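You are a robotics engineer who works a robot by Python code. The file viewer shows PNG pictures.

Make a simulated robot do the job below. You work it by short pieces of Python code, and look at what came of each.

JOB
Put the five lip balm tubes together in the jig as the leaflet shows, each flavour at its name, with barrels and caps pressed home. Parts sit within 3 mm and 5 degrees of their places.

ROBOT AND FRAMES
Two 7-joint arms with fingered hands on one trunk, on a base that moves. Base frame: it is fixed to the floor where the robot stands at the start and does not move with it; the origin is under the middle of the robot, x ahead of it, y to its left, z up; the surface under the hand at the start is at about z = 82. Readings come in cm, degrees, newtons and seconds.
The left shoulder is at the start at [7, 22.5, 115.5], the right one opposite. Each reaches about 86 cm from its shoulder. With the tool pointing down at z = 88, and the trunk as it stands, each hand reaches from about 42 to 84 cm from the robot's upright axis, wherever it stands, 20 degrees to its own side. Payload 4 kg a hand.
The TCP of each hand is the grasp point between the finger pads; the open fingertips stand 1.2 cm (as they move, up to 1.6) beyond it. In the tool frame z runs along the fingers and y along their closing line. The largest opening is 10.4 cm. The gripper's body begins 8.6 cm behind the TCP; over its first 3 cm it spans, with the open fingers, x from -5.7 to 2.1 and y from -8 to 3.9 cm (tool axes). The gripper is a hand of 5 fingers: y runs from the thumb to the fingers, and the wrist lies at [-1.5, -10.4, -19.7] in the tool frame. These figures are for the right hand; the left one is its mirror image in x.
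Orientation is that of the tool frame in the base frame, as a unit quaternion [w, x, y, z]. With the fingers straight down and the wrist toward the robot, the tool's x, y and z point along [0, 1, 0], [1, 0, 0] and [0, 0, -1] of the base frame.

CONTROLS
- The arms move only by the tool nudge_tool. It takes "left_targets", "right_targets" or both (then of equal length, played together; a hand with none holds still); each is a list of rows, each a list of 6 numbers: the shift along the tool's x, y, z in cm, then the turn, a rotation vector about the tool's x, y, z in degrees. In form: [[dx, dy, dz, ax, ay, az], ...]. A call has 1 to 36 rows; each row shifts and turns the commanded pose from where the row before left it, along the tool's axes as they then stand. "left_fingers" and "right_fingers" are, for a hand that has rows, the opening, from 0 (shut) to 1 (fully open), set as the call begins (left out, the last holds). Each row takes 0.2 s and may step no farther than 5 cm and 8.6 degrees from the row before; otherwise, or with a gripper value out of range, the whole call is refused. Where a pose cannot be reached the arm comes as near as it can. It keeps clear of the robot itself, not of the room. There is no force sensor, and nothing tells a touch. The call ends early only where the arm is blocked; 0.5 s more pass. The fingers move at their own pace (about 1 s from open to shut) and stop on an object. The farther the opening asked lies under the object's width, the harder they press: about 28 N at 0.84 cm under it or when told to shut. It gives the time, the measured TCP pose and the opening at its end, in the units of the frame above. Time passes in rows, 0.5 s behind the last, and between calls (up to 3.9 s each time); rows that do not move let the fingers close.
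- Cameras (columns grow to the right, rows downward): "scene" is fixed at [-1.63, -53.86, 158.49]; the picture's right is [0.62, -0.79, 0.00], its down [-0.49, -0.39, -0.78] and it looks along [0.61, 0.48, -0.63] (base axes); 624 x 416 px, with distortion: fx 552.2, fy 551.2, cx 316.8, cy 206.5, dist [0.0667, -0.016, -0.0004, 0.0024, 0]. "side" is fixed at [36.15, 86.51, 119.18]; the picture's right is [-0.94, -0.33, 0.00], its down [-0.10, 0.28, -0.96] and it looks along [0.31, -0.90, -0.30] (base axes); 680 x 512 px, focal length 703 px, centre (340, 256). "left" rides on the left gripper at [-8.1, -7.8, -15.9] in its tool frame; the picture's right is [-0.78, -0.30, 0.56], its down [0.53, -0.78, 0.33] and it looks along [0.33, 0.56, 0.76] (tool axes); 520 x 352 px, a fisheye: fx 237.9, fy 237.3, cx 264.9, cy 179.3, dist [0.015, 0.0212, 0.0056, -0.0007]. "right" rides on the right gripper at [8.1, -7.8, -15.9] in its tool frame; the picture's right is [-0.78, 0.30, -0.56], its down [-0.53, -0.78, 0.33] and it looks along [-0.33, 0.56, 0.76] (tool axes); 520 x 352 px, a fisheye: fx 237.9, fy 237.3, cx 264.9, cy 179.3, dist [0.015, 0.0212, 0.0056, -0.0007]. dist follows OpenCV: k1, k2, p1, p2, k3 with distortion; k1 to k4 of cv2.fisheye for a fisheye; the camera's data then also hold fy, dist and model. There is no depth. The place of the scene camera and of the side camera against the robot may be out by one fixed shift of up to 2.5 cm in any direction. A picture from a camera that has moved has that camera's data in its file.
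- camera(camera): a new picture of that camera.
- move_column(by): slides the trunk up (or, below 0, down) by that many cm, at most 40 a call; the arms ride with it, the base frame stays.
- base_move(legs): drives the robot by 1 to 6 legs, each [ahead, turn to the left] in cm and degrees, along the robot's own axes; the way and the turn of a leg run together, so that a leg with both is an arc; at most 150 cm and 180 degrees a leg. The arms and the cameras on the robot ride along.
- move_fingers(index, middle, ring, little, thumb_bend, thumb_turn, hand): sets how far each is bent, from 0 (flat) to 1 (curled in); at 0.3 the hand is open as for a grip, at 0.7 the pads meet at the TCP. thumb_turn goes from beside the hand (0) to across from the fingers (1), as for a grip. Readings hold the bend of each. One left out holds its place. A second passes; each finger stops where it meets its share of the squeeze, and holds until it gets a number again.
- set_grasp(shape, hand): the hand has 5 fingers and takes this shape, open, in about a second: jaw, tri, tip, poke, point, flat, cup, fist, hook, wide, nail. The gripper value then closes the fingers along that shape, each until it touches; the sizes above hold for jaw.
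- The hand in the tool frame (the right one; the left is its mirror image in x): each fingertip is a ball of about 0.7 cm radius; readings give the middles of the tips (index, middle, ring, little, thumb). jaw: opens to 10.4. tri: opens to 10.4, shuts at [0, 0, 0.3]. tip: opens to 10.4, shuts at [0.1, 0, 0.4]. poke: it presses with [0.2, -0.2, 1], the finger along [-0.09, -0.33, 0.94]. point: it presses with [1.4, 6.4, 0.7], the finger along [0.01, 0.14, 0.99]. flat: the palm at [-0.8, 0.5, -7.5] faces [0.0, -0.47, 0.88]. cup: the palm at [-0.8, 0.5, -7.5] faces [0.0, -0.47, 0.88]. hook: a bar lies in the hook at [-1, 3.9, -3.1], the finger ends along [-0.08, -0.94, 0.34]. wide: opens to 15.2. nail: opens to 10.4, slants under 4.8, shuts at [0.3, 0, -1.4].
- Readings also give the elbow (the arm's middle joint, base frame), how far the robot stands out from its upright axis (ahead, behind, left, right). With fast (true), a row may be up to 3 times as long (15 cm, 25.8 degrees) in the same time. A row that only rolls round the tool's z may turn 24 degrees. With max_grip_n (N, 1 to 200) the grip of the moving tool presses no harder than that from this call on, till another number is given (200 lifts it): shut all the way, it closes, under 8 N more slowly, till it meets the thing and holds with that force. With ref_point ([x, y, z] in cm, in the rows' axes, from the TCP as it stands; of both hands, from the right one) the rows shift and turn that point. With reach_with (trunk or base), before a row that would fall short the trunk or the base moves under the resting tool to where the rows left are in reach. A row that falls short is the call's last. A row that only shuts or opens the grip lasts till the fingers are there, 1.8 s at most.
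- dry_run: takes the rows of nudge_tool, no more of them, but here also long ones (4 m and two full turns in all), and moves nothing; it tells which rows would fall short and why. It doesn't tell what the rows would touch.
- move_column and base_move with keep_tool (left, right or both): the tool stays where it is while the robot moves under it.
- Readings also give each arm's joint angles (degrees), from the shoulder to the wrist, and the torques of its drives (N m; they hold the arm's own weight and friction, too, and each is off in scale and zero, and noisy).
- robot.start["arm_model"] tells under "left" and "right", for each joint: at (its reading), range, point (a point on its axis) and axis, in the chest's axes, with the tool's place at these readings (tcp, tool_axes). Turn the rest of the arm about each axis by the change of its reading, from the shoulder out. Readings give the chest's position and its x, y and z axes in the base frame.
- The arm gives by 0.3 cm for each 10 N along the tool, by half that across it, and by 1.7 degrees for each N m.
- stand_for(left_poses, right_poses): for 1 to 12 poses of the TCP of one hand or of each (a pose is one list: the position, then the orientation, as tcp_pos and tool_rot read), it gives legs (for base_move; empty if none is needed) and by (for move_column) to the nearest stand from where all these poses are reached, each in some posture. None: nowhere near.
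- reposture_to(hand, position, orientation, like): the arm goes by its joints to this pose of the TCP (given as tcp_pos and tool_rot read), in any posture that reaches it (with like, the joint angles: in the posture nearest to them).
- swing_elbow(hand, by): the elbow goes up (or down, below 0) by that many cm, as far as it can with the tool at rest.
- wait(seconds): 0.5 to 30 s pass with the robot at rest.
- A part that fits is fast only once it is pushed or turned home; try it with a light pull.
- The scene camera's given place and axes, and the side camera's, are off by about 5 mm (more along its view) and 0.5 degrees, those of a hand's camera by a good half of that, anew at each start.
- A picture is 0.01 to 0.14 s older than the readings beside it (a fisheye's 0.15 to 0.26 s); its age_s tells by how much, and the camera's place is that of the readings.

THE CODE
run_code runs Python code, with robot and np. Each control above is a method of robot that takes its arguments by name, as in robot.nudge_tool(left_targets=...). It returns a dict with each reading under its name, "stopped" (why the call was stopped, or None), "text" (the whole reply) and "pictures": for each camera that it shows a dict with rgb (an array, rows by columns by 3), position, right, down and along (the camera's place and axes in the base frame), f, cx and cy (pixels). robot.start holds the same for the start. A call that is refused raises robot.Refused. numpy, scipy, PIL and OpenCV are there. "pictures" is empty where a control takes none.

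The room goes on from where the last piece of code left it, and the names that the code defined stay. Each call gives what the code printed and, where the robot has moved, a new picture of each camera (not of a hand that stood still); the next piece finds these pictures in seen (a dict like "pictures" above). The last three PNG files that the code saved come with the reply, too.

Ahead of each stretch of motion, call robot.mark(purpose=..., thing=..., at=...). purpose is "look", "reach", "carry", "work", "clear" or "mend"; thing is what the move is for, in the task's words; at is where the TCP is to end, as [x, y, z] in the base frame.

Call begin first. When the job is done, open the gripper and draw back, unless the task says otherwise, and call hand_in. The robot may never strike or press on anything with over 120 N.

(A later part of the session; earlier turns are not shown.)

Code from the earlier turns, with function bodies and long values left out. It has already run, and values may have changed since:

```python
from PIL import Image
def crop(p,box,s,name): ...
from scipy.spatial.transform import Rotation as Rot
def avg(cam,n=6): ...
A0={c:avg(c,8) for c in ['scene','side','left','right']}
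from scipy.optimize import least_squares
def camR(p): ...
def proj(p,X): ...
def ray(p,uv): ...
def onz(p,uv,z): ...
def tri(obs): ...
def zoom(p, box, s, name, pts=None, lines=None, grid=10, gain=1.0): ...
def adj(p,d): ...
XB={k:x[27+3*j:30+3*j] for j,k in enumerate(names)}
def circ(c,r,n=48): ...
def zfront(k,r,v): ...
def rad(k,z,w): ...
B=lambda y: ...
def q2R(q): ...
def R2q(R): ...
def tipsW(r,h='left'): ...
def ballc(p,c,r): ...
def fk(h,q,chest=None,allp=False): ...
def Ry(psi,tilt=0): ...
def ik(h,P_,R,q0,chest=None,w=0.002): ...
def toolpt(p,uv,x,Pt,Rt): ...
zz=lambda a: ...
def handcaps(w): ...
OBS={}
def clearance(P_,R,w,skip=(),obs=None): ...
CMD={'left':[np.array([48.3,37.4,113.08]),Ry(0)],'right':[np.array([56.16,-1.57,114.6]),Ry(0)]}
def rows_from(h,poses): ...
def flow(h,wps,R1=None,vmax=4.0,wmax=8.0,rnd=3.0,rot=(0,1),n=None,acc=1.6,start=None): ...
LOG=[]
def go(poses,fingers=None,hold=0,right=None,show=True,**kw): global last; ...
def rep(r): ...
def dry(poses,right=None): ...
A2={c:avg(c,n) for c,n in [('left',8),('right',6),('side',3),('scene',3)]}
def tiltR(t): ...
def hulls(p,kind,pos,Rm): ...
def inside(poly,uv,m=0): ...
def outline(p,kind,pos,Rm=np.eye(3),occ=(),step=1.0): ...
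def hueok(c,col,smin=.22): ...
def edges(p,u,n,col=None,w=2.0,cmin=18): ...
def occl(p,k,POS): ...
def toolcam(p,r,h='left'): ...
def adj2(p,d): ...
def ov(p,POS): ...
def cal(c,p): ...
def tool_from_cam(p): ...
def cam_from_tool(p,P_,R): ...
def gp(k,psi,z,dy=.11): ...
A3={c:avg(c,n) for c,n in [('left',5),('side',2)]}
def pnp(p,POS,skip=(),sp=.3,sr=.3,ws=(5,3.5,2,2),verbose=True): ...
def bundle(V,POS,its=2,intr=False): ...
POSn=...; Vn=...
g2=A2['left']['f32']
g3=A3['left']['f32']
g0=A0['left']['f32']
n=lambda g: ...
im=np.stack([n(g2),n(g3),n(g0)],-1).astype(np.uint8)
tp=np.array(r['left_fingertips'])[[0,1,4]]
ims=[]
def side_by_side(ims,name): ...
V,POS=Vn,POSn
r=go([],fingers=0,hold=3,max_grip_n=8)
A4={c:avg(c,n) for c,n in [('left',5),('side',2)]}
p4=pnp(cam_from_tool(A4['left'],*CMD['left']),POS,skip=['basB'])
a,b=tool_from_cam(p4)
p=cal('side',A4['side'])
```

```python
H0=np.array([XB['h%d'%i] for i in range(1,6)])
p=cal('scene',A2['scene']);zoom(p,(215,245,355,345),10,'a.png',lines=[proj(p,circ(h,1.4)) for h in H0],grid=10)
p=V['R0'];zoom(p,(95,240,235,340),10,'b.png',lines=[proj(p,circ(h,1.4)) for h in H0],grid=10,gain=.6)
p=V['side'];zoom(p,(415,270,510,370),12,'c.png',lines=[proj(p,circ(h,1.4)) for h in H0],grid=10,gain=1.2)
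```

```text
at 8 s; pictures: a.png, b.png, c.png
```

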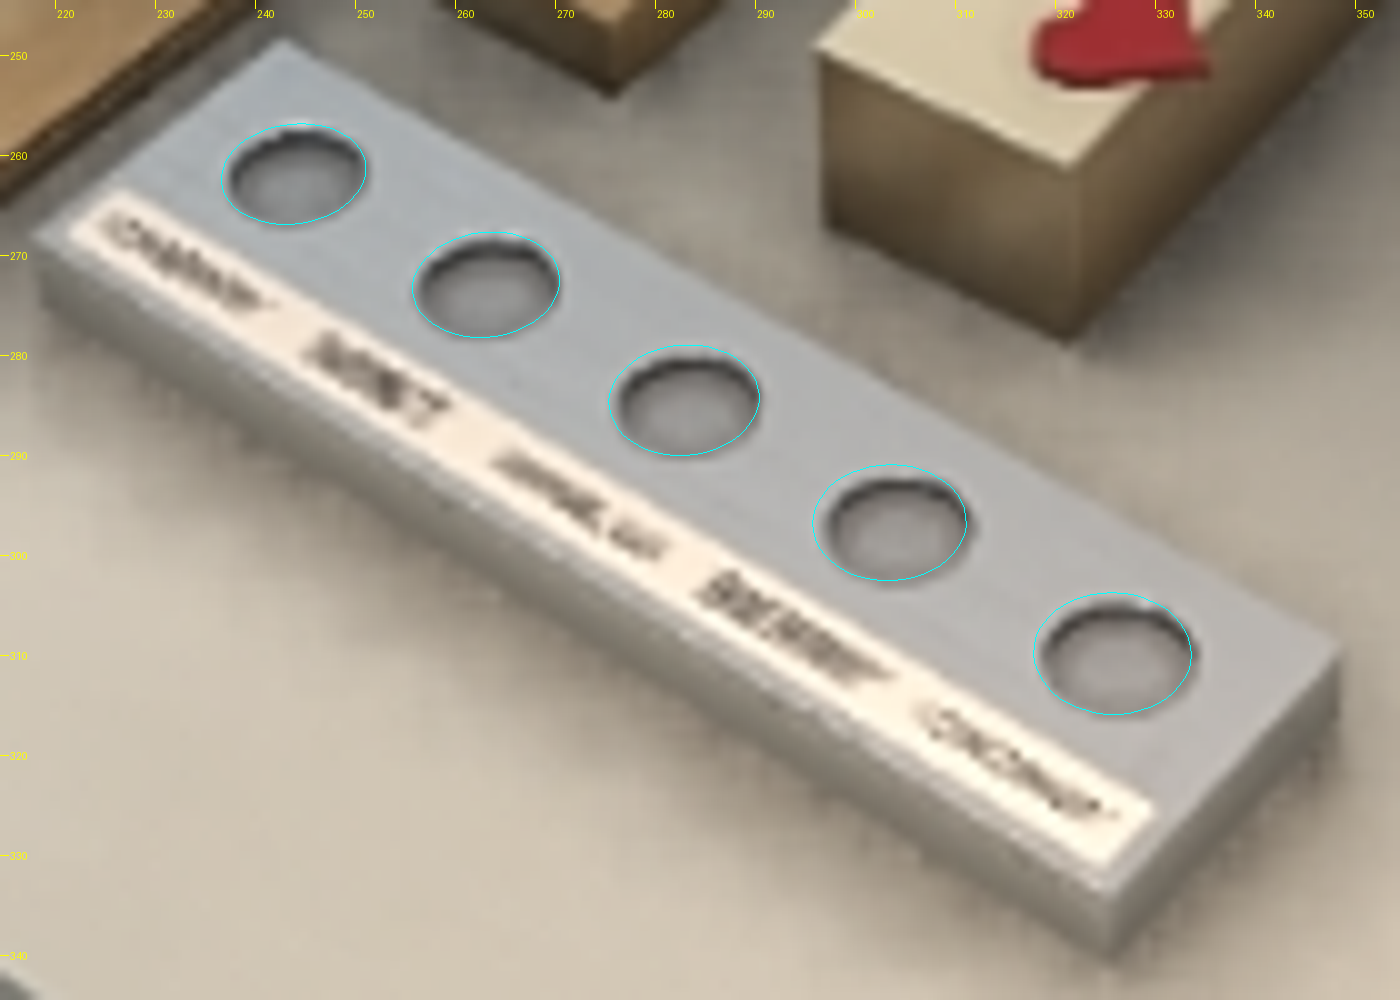

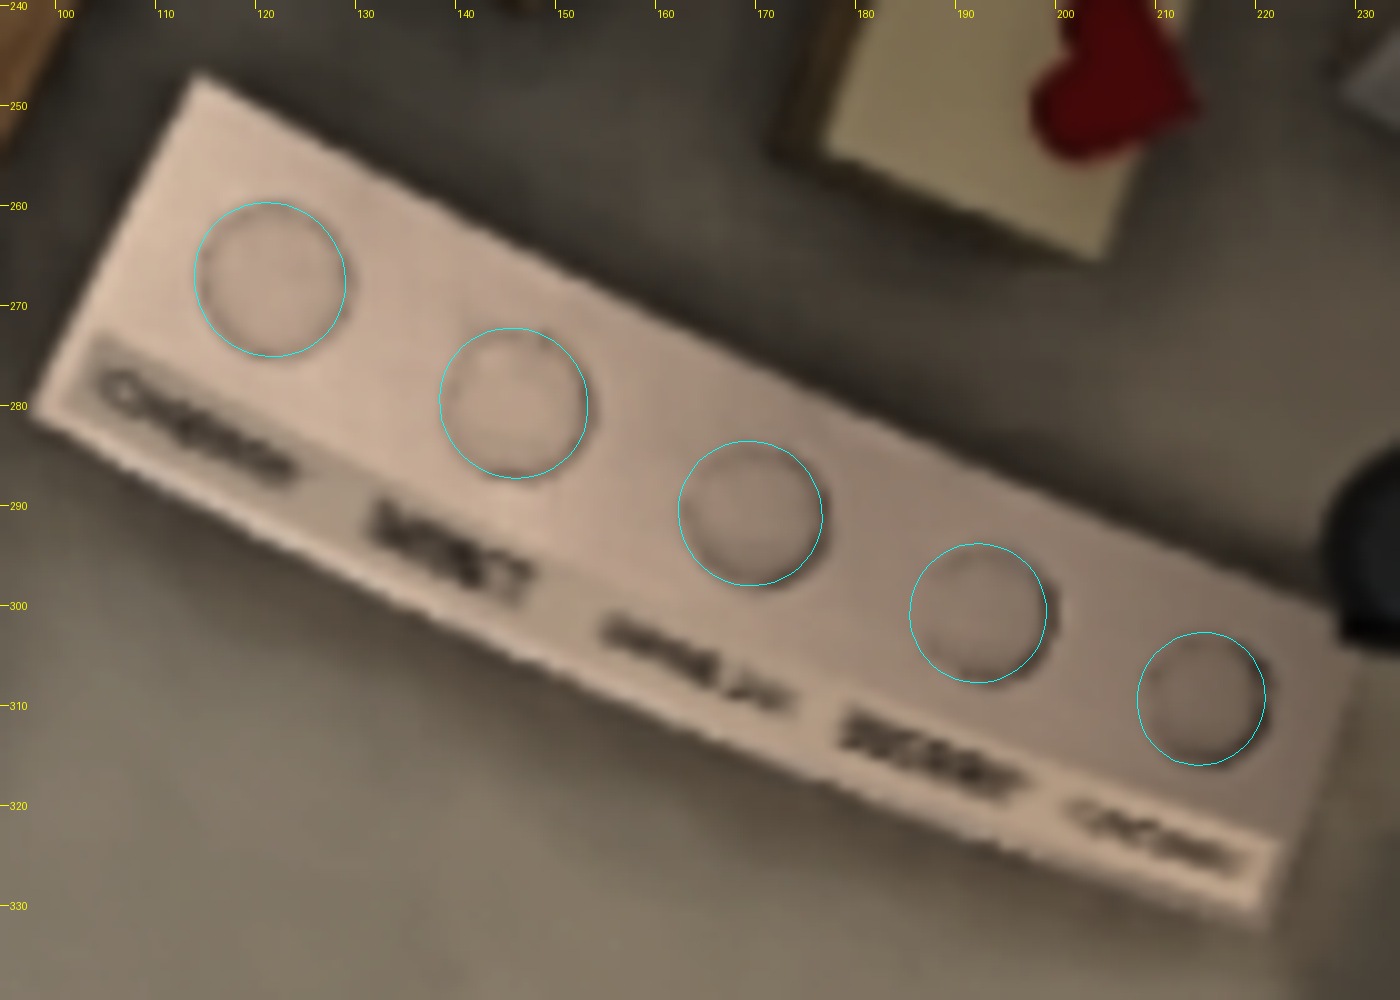

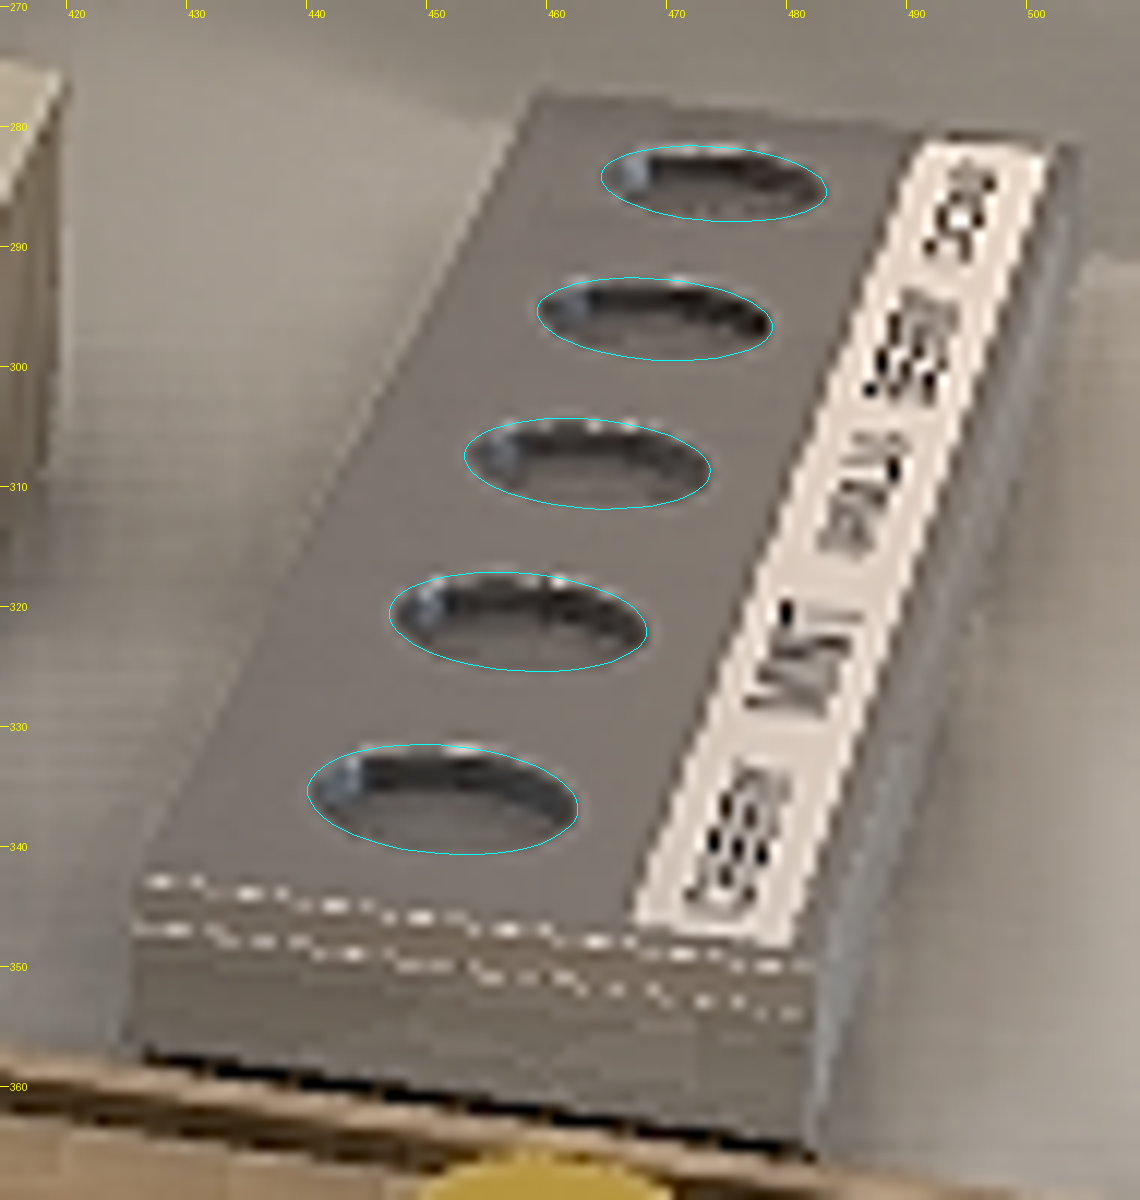

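```python
HO={'scene':[np.array(a)/10+[214.5,244.5] for a in [(297,177),(488,288),(689,406),(899,528),(1118,657)]],
'R0':[np.array(a)/10+[94.5,239.5] for a in [(275,281),(519,405),(757,517),(986,616),(1209,702)]],
'side':[np.array(a)/12+[414.5,269.5] for a in [(443,799),(519,620),(588,463),(656,318),(714,183)]]}
def holes(x):
    d=np.array([np.sin(np.radians(x[3])),-np.cos(np.radians(x[3])),0]);return x[:3]+np.outer(np.arange(-2,3)*x[4],d)
s=least_squares(lambda x:np.concatenate([(proj(V[v],holes(x))-HO[v]).ravel() for v in HO]),[48.8,-3.9,84,0,5]);print(s.x,s.fun.std())
JIG=s.x.copy();HOLE=dict(zip('RGYPB',holes(JIG)));print(HOLE)
PSI=-25
robot.mark(purpose='carry',thing='coconut twist base',at=[*np.round(HOLE['B'][:2],1),85.1])
t=np.r_[HOLE['B'][:2],86.6]+Ry(PSI)[:,1]*.05
P0=CMD['left'][0]
pl=flow('left',[np.r_[P0[:2],94],np.r_[t[:2],92],t],Ry(PSI),rot=(.13,.92),rnd=3.5,vmax=4.2)
print(len(pl),np.abs(rows_from('left',pl)).max(0),min(clearance(a,b,2.4,['basB']) for a,b in pl));dry(pl)
```

```text
[48.78157793 -4.02029938 83.92071511  0.87853388  4.9963783 ] 0.09951242318130894
{'R': array([48.62836191,  5.97128253, 83.92071511]), 'G': array([48.70496992,  0.97549158, 83.92071511]), 'Y': array([48.78157793, -4.02029938, 83.92071511]), 'P': array([48.85818594, -9.01609034, 83.92071511]), 'B': array([ 48.93479395, -14.0118813 ,  83.92071511])}
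19 [3.23160483 3.21651323 3.8024152  0.         0.         7.94595396] (np.float64(1.589829210747406), 'balP')
every row is in reach
left fingertips at the last pose, as now bent (base frame): [[50.1, -15.4, 86.4], [50.9, -13.9, 86.4], [49.5, -11.5, 93.1], [50.0, -10.5, 93.6], [47.3, -13.3, 86.6]]
at 8 s; pictures: scene, side
```

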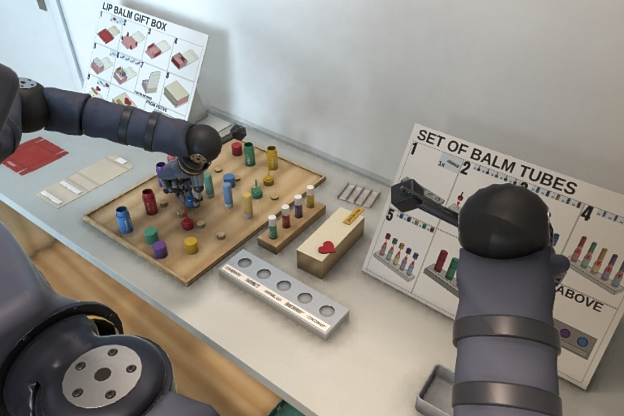

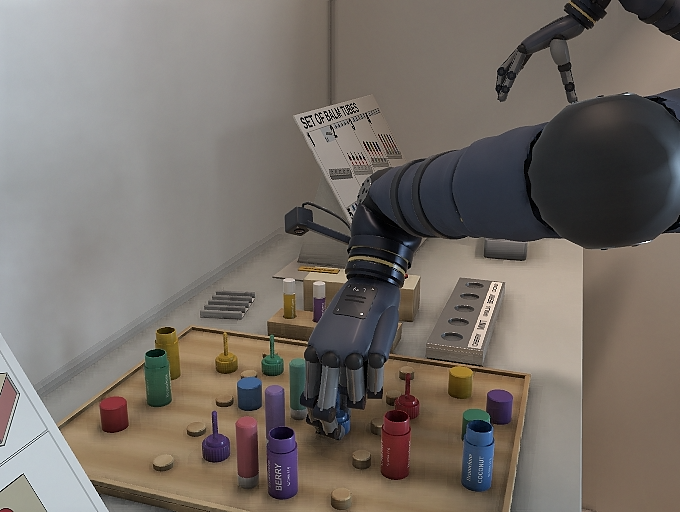

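```python
r=go(pl,hold=2)
def snap(nl=5):
    global S
    S={'left':cam_from_tool(avg('left',nl),*CMD['left']),'side':cal('side',avg('side',2)),'scene':cal('scene',avg('scene',2))};return S
def around(p,X,h,s,**k):
    c=np.round(proj(p,X)[0]);return zoom(p,(c[0]-h,c[1]-h,c[0]+h,c[1]+h),s,None,**k)
def hl(p,kind,pos,Rm=np.eye(3)):return [np.r_[h[1],h[1][:1]] for h in hulls(p,kind,pos,Rm)]
def rim(p,c,col=(255,80,80)):return [(proj(p,circ(HOLE[c],1.4)),col)]
snap();b=CMD['left'][0]-[0,0,1.4]-Ry(PSI)[:,1]*.05
around(S['left'],b,70,9,lines=hl(S['left'],'bas',b)+rim(S['left'],'B')+rim(S['left'],'P'),gain=1.3).save('a.png')
side_by_side([around(S[c],b+[0,0,1],h,s,lines=hl(S[c],'bas',b)+rim(S[c],'B'),gain=1.4) for c,h,s in (('side',32,12),('scene',24,16))],'b.png')
```

```text
t 12.1 cmd [ 48.98 -14.03  86.6 ] err [ 0.14 -0.09  0.  ] [ 0.   0.  -0.2] w 2.01 stop None
   tips [[-0.83, 1.52, 0.43], [0.98, 1.53, 0.37], [-0.16, -1.88, 0.26]] q [89.3, 1.8, -105.3, 94.8, 49.9, -64.8, 81.8] tq [15.16, 0.21, 6.09, -0.34, -0.64, 0.0, 0.16] chest 115.51
at 12 s; pictures: scene, left, side, a.png, b.png
```

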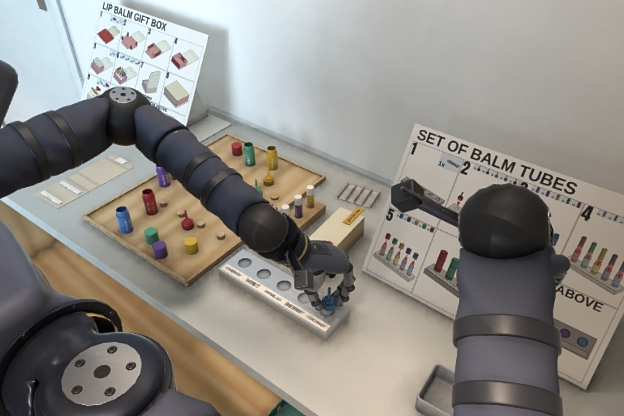

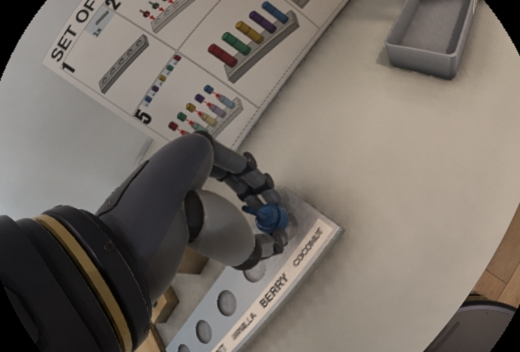

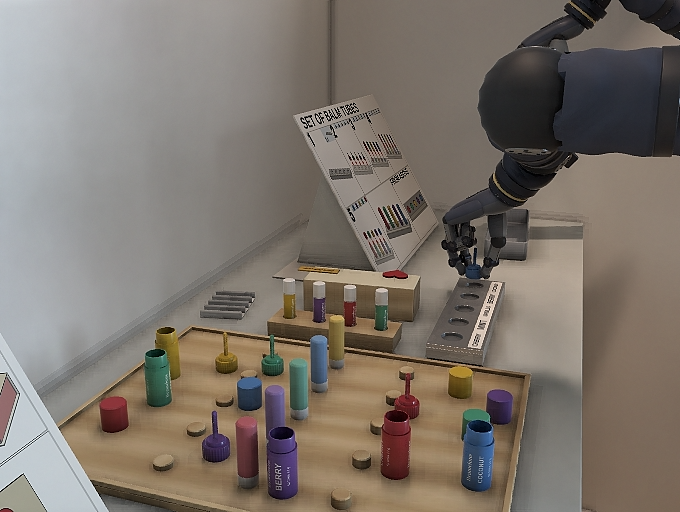

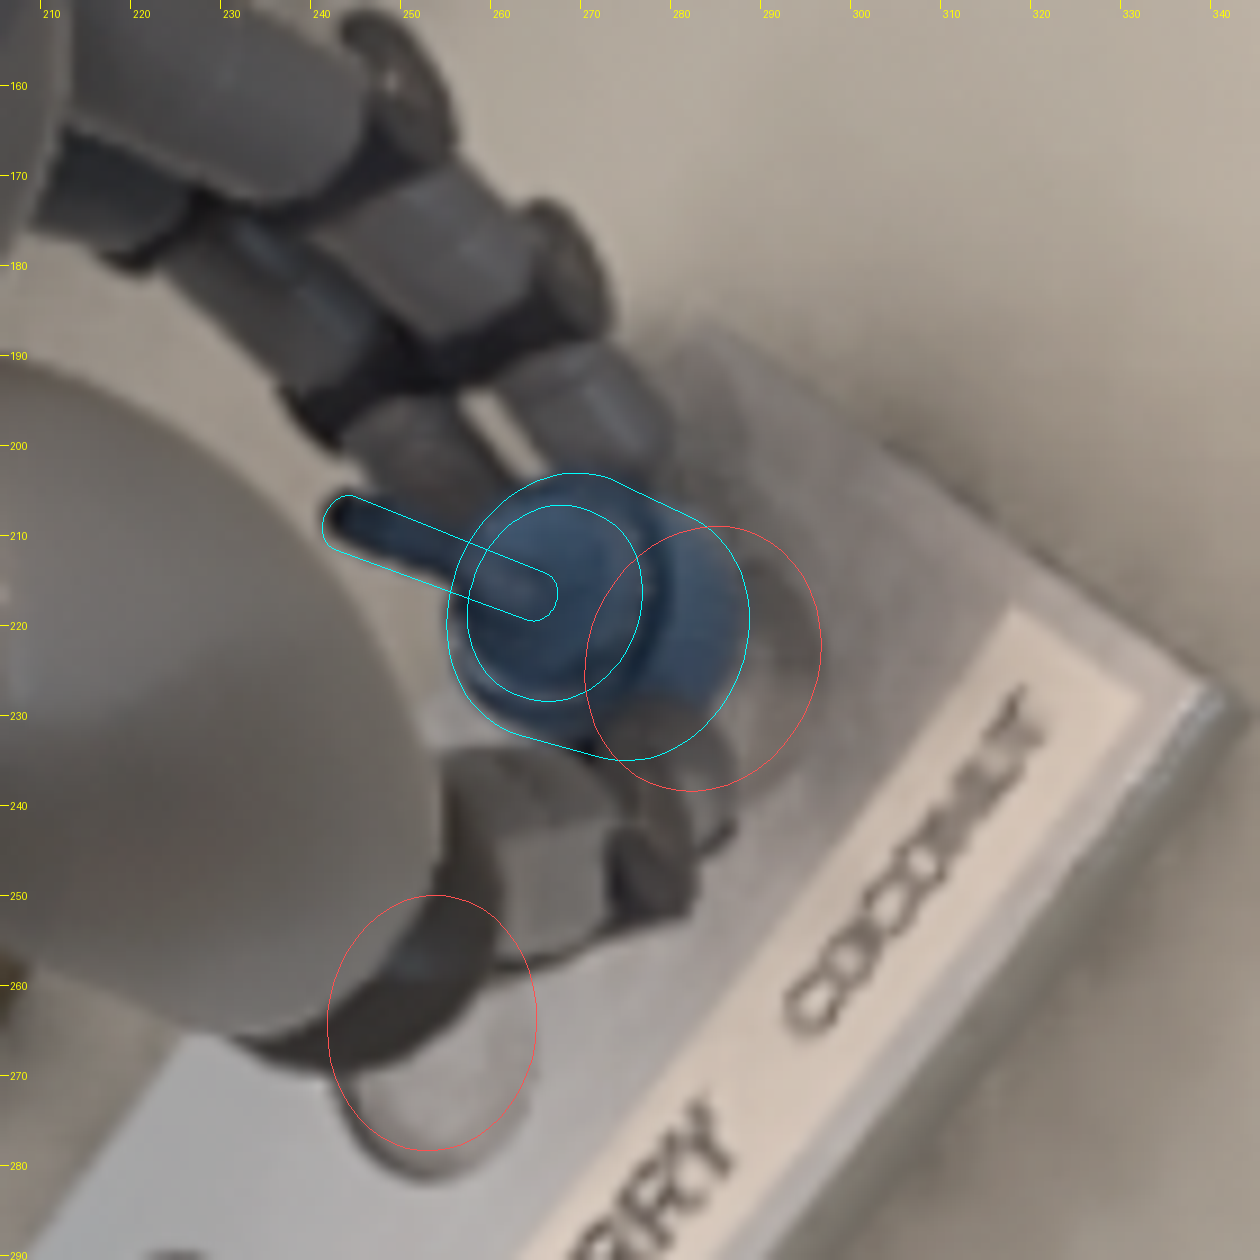

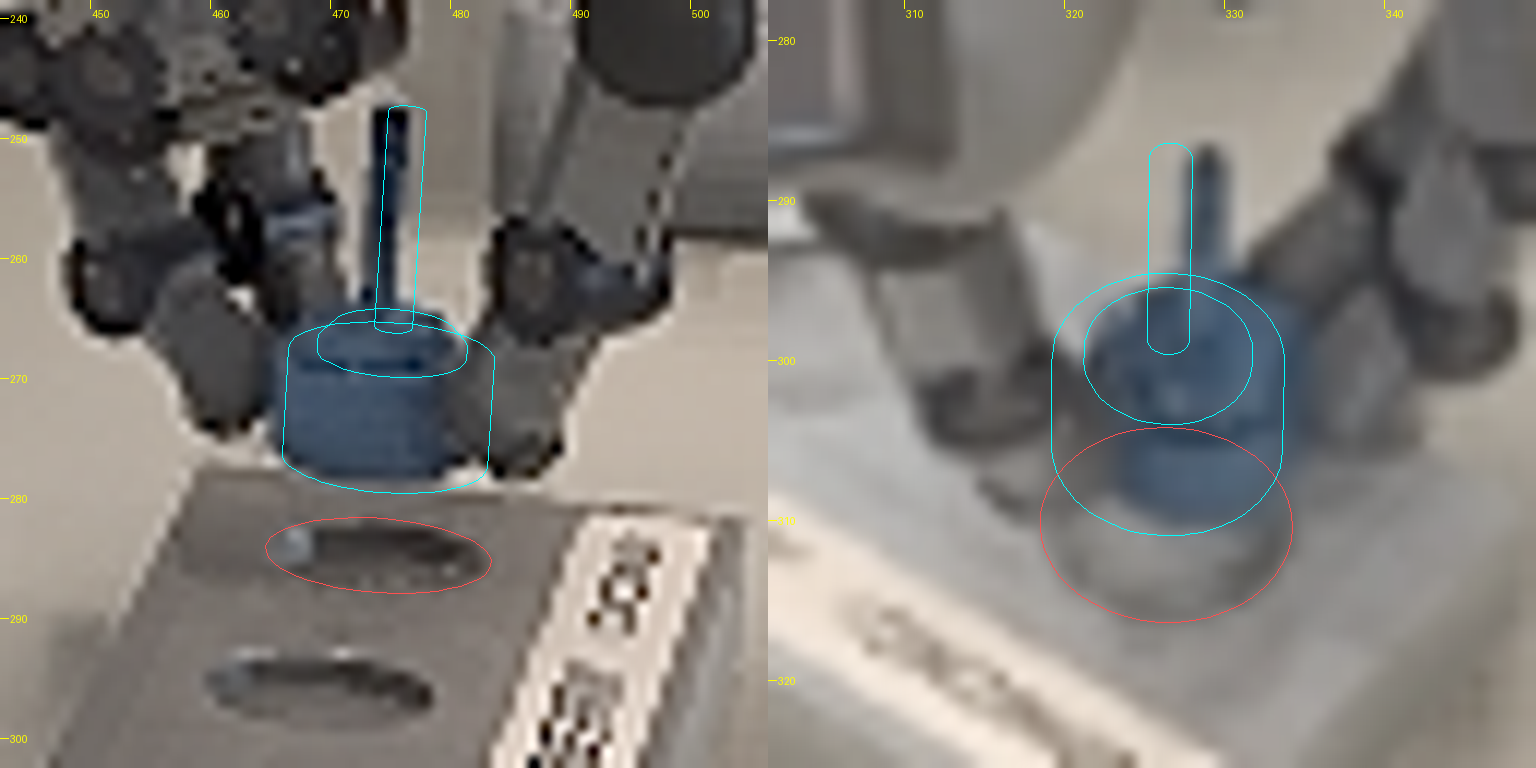

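```python
def fitpart(views,kind,col,pos,tilt=(0,0),sp=(.5,.5,.5),stl=3.,ws=(3.5,2.5,2,1.8),occ=None,zmax=None,zmin=None,verbose=True):
    x0=np.r_[pos,tilt];x=x0.copy()
    for w in ws:
        D=[]
        for p in views:
            L,u,n=outline(p,kind,x[:3],tiltR(x[3:]),occ=occ(p) if occ else (),step=.7)
            thin=np.hypot(L[:,0],L[:,1])<.5
            off,ok=edges(p,u,n,col,w=w,cmin=14)
            if thin.any():
                o2,k2=edges(p,u,n,None,w=min(w,1.6),cmin=25);off=np.where(thin,o2,off);ok=np.where(thin,k2&(w<=2),ok)
            if zmax is not None:ok&=L[:,2]<=zmax
            if zmin is not None:ok&=L[:,2]>=zmin
            D.append((p,L[ok],(u+n*off[:,None])[ok],n[ok]))
        f=lambda y:np.concatenate([(((proj(p,L@tiltR(y[3:]).T+y[:3])-u)*n).sum(1)-.12)/.3 for p,L,u,n in D if len(L)]+[(y[:3]-x0[:3])/np.array(sp),(y[3:]-x0[3:])/stl])
        s=least_squares(f,x,loss='cauchy');x=s.x
    sd=np.sqrt(np.diag(np.linalg.inv(s.jac.T@s.jac)))*2
    if verbose:print(kind+col,'pos',np.round(x[:3],2),'tilt',np.round(x[3:],1),'sd',np.round(sd,2),'n',[len(d[1]) for d in D],'med',round(np.median(np.abs(s.fun))*.3,2))
    fitpart.D=D
    return x[:3],x[3:]
def show(kind,pos,tl,extra=lambda p:[],zc=1.,name='a.png',hs=(45,32,22),px=520):
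    side_by_side([around(S[c],pos+[0,0,zc],h,px/2/h,lines=hl(S[c],kind,pos,tiltR(tl))+extra(S[c]),gain=1.4,grid=0) for c,h in zip(('left','side','scene'),hs)],name)
pos,tl=fitpart([S['side'],S['scene']],'bas','B',b+[.25,-.15,0]);print(pos-HOLE['B'])
show('bas',pos,tl,lambda p:rim(p,'B'))
p=S['left'];zoom(p,(150,180,350,352),7,'b.png',lines=sum([rim(p,c) for c in 'RGYPB'],[]),gain=1.3)
```

```text
basB pos [ 49.17 -14.32  85.19] tilt [-0.4  0.2] sd [0.04 0.05 0.02 1.01 0.65] n [98, 83] med 0.18
[ 0.23995551 -0.3065296   1.27277723]
at 12 s; pictures: a.png, b.png
```

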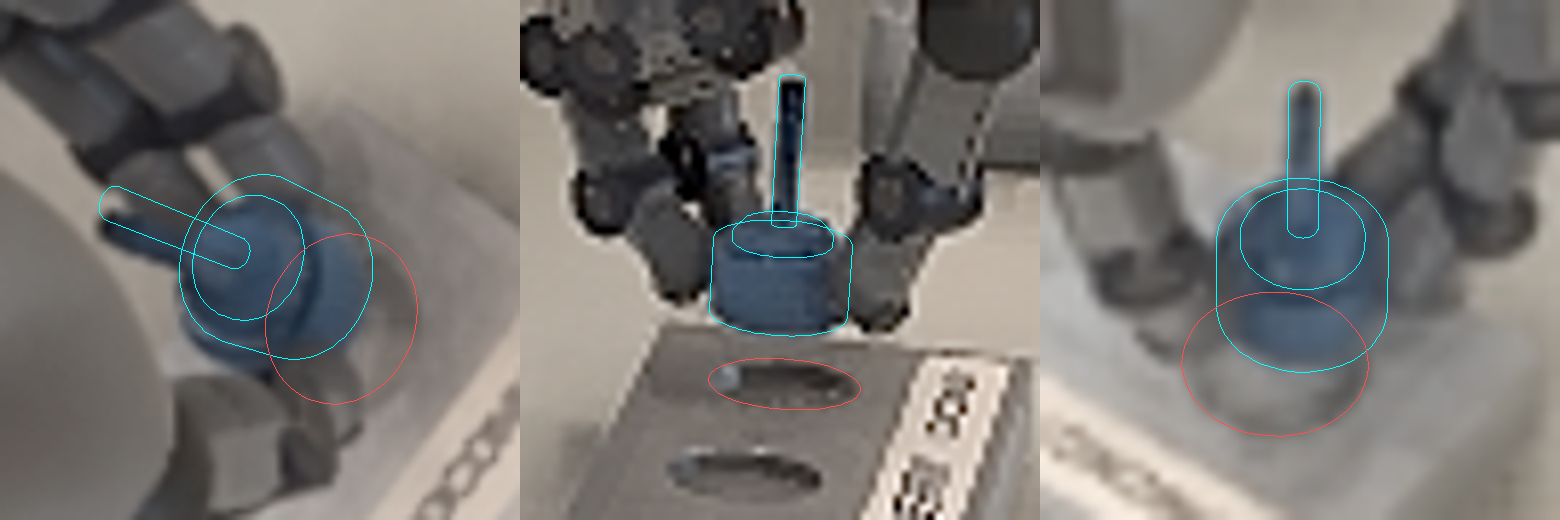

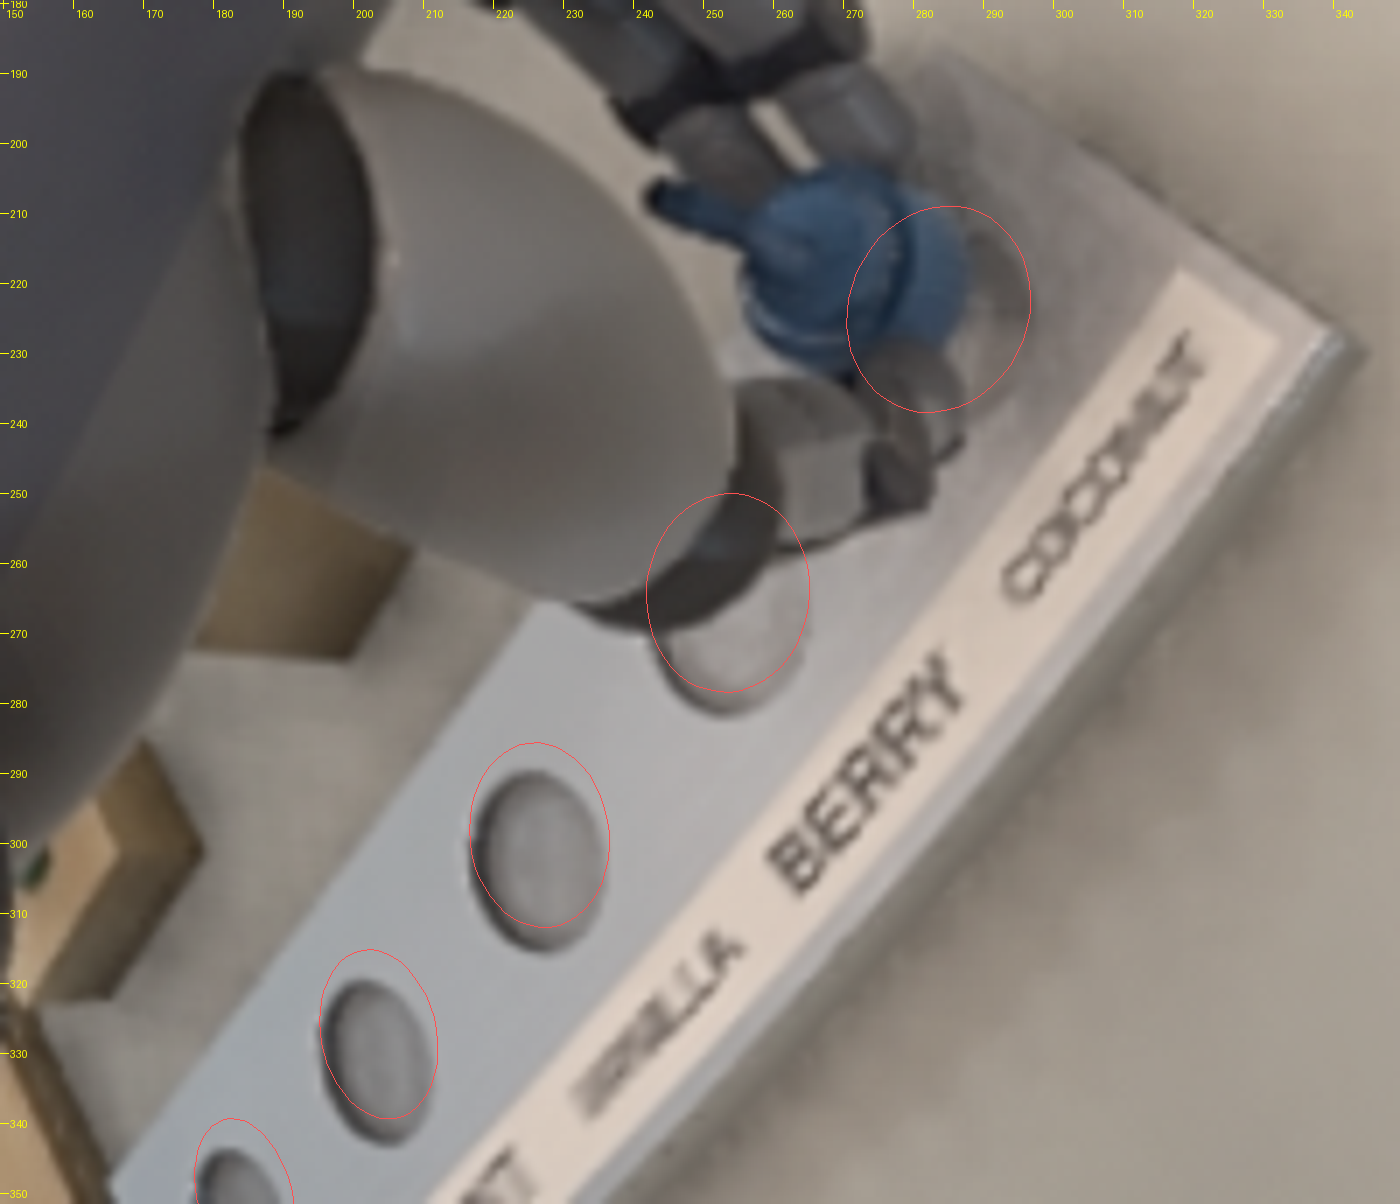

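```python
def lower(d,first=.45,steps=(.35,.65,.87,1.)):
    P0,R=CMD['left'];d=np.array(d,float)
    return [(P0+np.r_[d[:2]*min(1,s/first),d[2]*s],R) for s in steps]
d=HOLE['B']-[0,0,.3]-pos
r=go(lower(d,first=.35),hold=1)
snap(3);pos,tl=fitpart([S['side'],S['scene']],'bas','B',pos+d,zmin=.4);print(pos-HOLE['B'])
show('bas',pos,tl,lambda p:rim(p,'B'))
```

```text
t 13.4 cmd [ 48.74 -13.73  85.03] err [ 0.09 -0.11  0.32] [-0.  -0.2 -0.2] w 2.07 stop None
   tips [[-0.83, 1.52, 0.43], [0.98, 1.53, 0.37], [-0.16, -1.88, 0.26]] q [88.9, 1.8, -107.0, 95.1, 48.6, -63.8, 83.4] tq [13.57, -0.61, 5.04, -0.46, -0.3, -0.08, 0.05] chest 115.2
basB pos [ 48.93 -14.01  83.77] tilt [ 0.1 -0.1] sd [0.04 0.05 0.04 0.93 0.71] n [65, 53] med 0.1
[-0.00913305  0.00436978 -0.15462331]
at 13 s; pictures: scene, left, side, a.png
```

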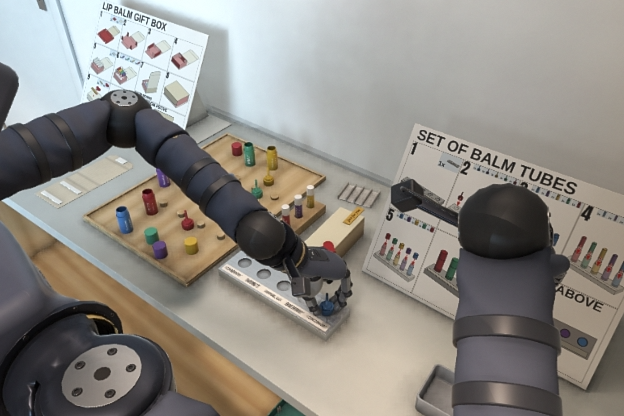

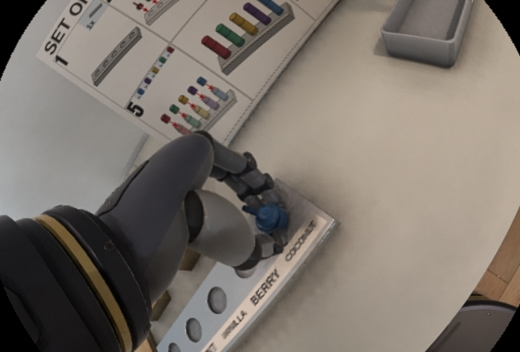

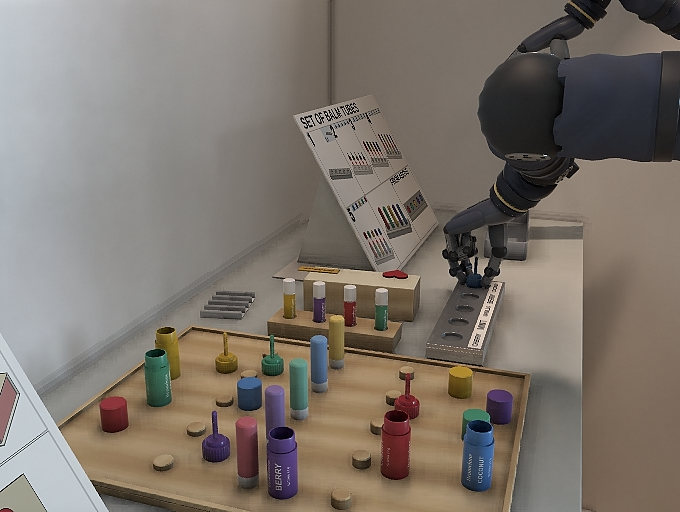

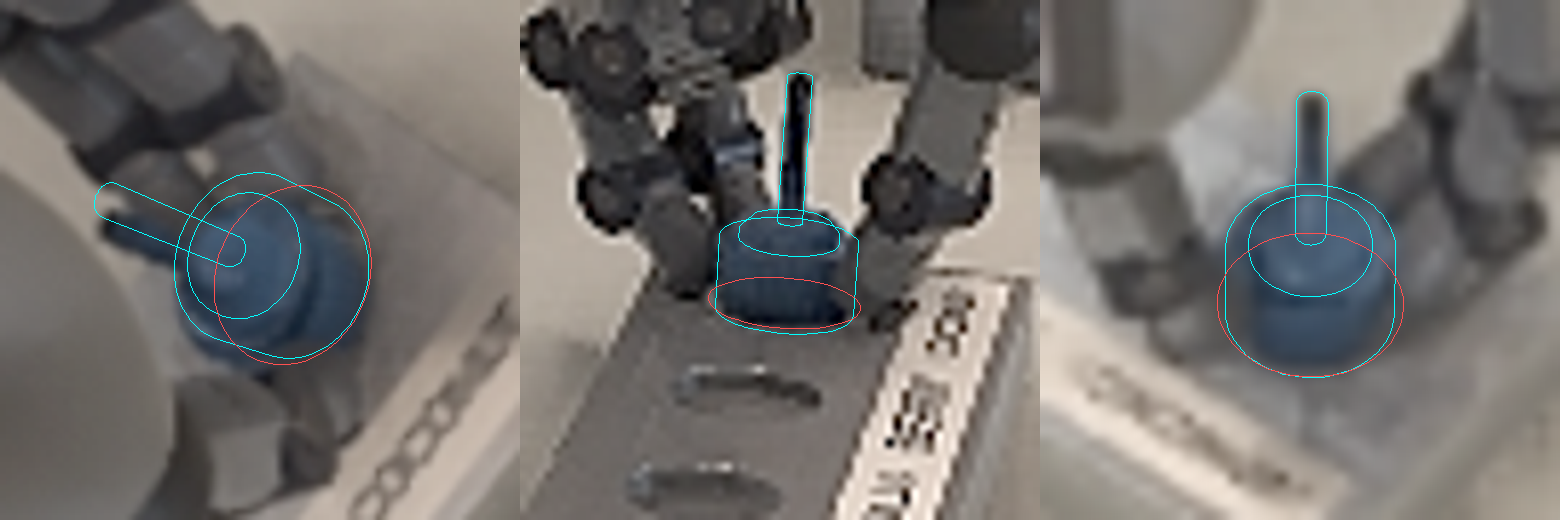

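```python
del OBS['basB'];TRAY={k:v for k,v in POS.items() if k!='basB'}
def handcaps(w):
    h=w/2+.7
    mid=[(1.1,3.6,-8,1.0),(.6,.55*h+3.6,-3.3,.95),(.8,h+1.4,-.7,.9),(.9,h,.45,.78)]
    idx=[(-1.2,3.3,-8,1.0),(-1.4,.55*h+2.8,-3.0,.95),(-1.1,h+1.0,-.8,.9),(-.9,h,.45,.78)]
    th=[(-.3,-3.5,-9,1.8),(0,-.45*h-2.2,-4.6,1.3),(0,-.8*h-.9,-1.5,1.0),(0,-h,.4,.8)]
    ring=[(2.8,3.4,-8,1.),(2.9,3.0,-3.4,.9),(2.7,.3,-3.3,.85),(2.5,-.8,-5.5,.8)]
    lit=[(4.5,2.6,-8,1.),(4.3,2.2,-4.1,.85),(3.9,.2,-4.2,.8),(3.6,-.8,-6.3,.8)]
    pts=[]
    for f in [mid,idx,th,ring,lit]:
        f=np.array(f)
        for a,b in zip(f[:-1],f[1:]):
            for t in np.linspace(0,1,6): pts.append(a+(b-a)*t)
    return np.array(pts)
def yaws(k,z,w,rg=range(-110,100,5),skip=()):
    print(k,' '.join('%d:%.1f'%(a,clearance(gp(k,a,z,0),Ry(a),w,[k,*skip])[0]) for a in rg))
yaws('basP',84.1,3.5)
robot.mark(purpose='clear',thing='coconut twist base',at=[48.9,-14,90])
P0,R0=CMD['left']
r=go([(P0+[0,0,.2],R0)],fingers=.34,hold=1)
snap(3);pos,tl=fitpart([S['side'],S['scene']],'bas','B',pos-[0,0,.2],zmin=.5);print(pos-HOLE['B'])
show('bas',pos,tl,lambda p:rim(p,'B'))
```

```text
basP -110:0.1 -105:0.5 -100:0.8 -95:1.2 -90:1.3 -85:1.1 -80:0.9 -75:0.8 -70:0.6 -65:0.5 -60:0.4 -55:0.4 -50:0.4 -45:0.3 -40:0.1 -35:0.1 -30:0.0 -25:0.1 -20:0.2 -15:0.3 -10:0.5 -5:0.6 0:0.8 5:0.7 10:0.6 15:0.5 20:0.3 25:0.2 30:0.1 35:0.1 40:0.2 45:0.3 50:0.2 55:0.0 60:-0.1 65:-0.2 70:-0.4 75:-0.6 80:-0.8 85:-1.0 90:-1.0 95:-0.7
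t 14.2 cmd [ 48.74 -13.73  85.23] err [ 0.18 -0.02  0.27] [ 0.   0.  -0.2] w 2.81 stop None
   tips [[-0.89, 2.0, 0.4], [0.9, 2.02, 0.36], [-0.03, -2.26, 0.28]] q [89.0, 1.9, -106.9, 95.1, 48.8, -63.8, 83.2] tq [14.59, 0.14, 5.66, -0.53, -0.63, 0.05, 0.12] chest 115.2
basB pos [ 48.88 -14.09  83.36] tilt [ 0.2 -0.1] sd [0.04 0.05 0.04 0.91 0.72] n [66, 52] med 0.11
[-0.05630918 -0.07454673 -0.56551967]
at 14 s; pictures: scene, left, side, a.png
```

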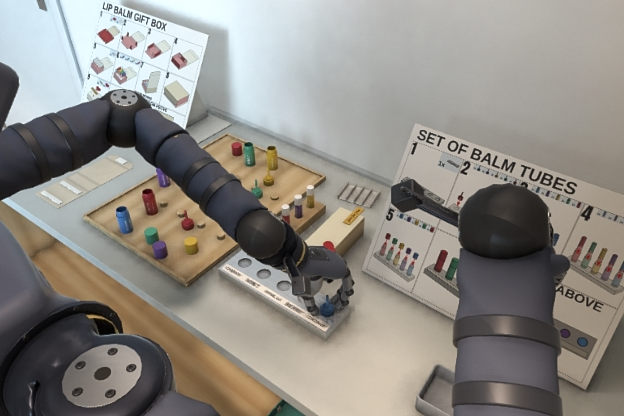

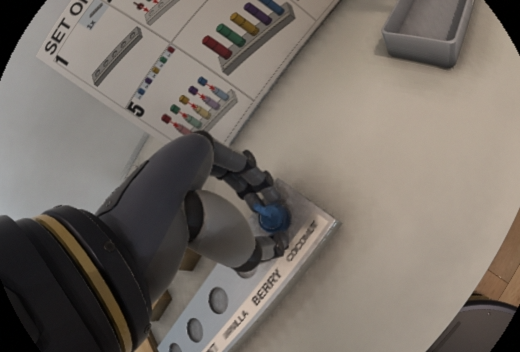

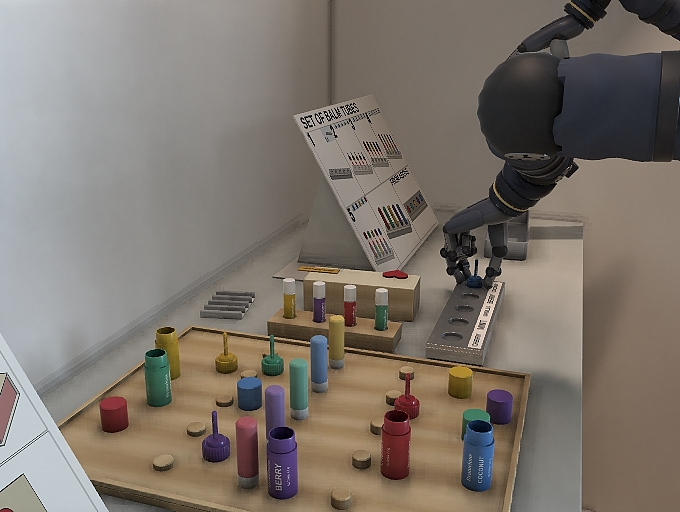

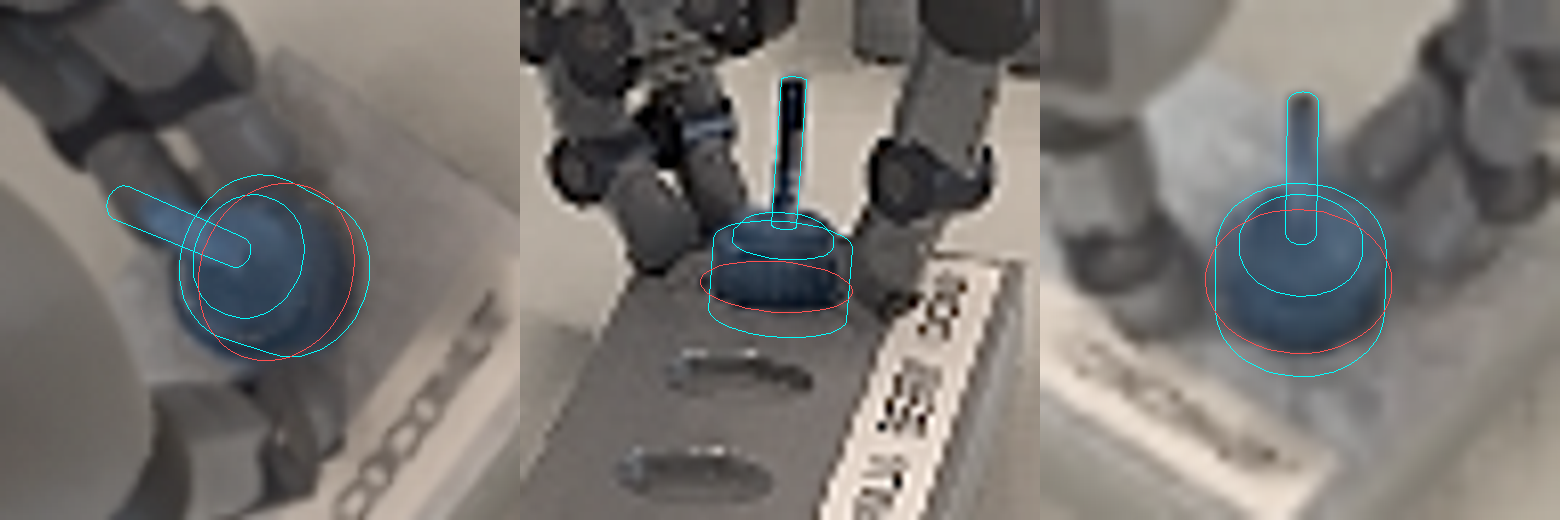

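```python
def over(k,psi,z,zt=93.,dy=.1,off=(0,0,0),purpose='reach',thing=None,zg=None,rot=(.1,.92),fingers=None,run=True,hold=2):
    g=gp(k,psi,z,dy)+np.array(off);P0=CMD['left'][0]
    pl=flow('left',[np.r_[P0[:2],max(zt,P0[2]+1)],np.r_[g[:2],max(zt,z+.5)],g],Ry(psi),rot=rot,rnd=3,vmax=4.4)
    cl=min(clearance(a,b,3.6,[k]) for a,b in pl[2:]);print(len(pl),'rows, clearance',cl)
    if run:
        robot.mark(purpose=purpose,thing=thing,at=[float(v) for v in np.round(np.r_[g[:2],zg or z],1)])
        return go(pl,hold=hold,fingers=fingers)
    dry(pl+([(np.r_[g[:2],zg],Ry(psi))] if zg else []))
def locate(k,nl=4):
    global S
    S={'left':pnp(cam_from_tool(avg('left',nl),*CMD['left']),TRAY),'side':cal('side',avg('side',1)),'scene':cal('scene',avg('scene',1))}
    a,b=tool_from_cam(S['left']);e=a-CMD['left'][0];print('tool-cmd',np.round(e,2),np.round(np.degrees(Rot.from_matrix(b@CMD['left'][1].T).as_rotvec()),2),'tool-reading',np.round(a-last['left_tcp_pos'],2))
    T=a+np.array(last['left_fingertips'])[[0,1,4]]@b.T
    side_by_side([around(S[c],POS[k]+[0,0,zc],h,330/h,lines=hl(S[c],k[:3],POS[k])+[(ballc(S[c],t,.72),(255,255,0)) for t in T],gain=1.4,grid=0) for c,h,zc in (('left',75,3),('side',70,5))],'a.png')
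    return e
OBS['jB']=[(*HOLE['B'][:2],1.3,85.2),(*HOLE['B'][:2],.25,88)]
r=over('basP',0,91.3,thing='berry twist base',zg=84.1);e=locate('basP')
```

```text
17 rows, clearance (np.float64(2.616070008295311), 'w4')
t 18.2 cmd [64.66 37.34 91.3 ] err [-0.12 -0.37  0.12] [-0.3  0.  -0.3] w 3.55 stop None
   tips [[-0.92, 2.45, 0.43], [0.84, 2.47, 0.4], [0.04, -2.51, 0.32]] q [95.7, 58.8, -106.1, 84.5, 74.0, -46.4, 34.4] tq [13.77, -1.52, 6.0, -1.1, -0.29, 0.52, 0.13] chest 115.52
pnp n 727 med 0.141 d [ 0.24 -0.11 -0.27 -0.19  0.   -0.22 -0.13]
tool-cmd [ 0.27 -0.19 -0.3 ] [-0.19  0.   -0.22] tool-reading [ 0.4   0.18 -0.42]
at 18 s; pictures: scene, left, side, a.png
```

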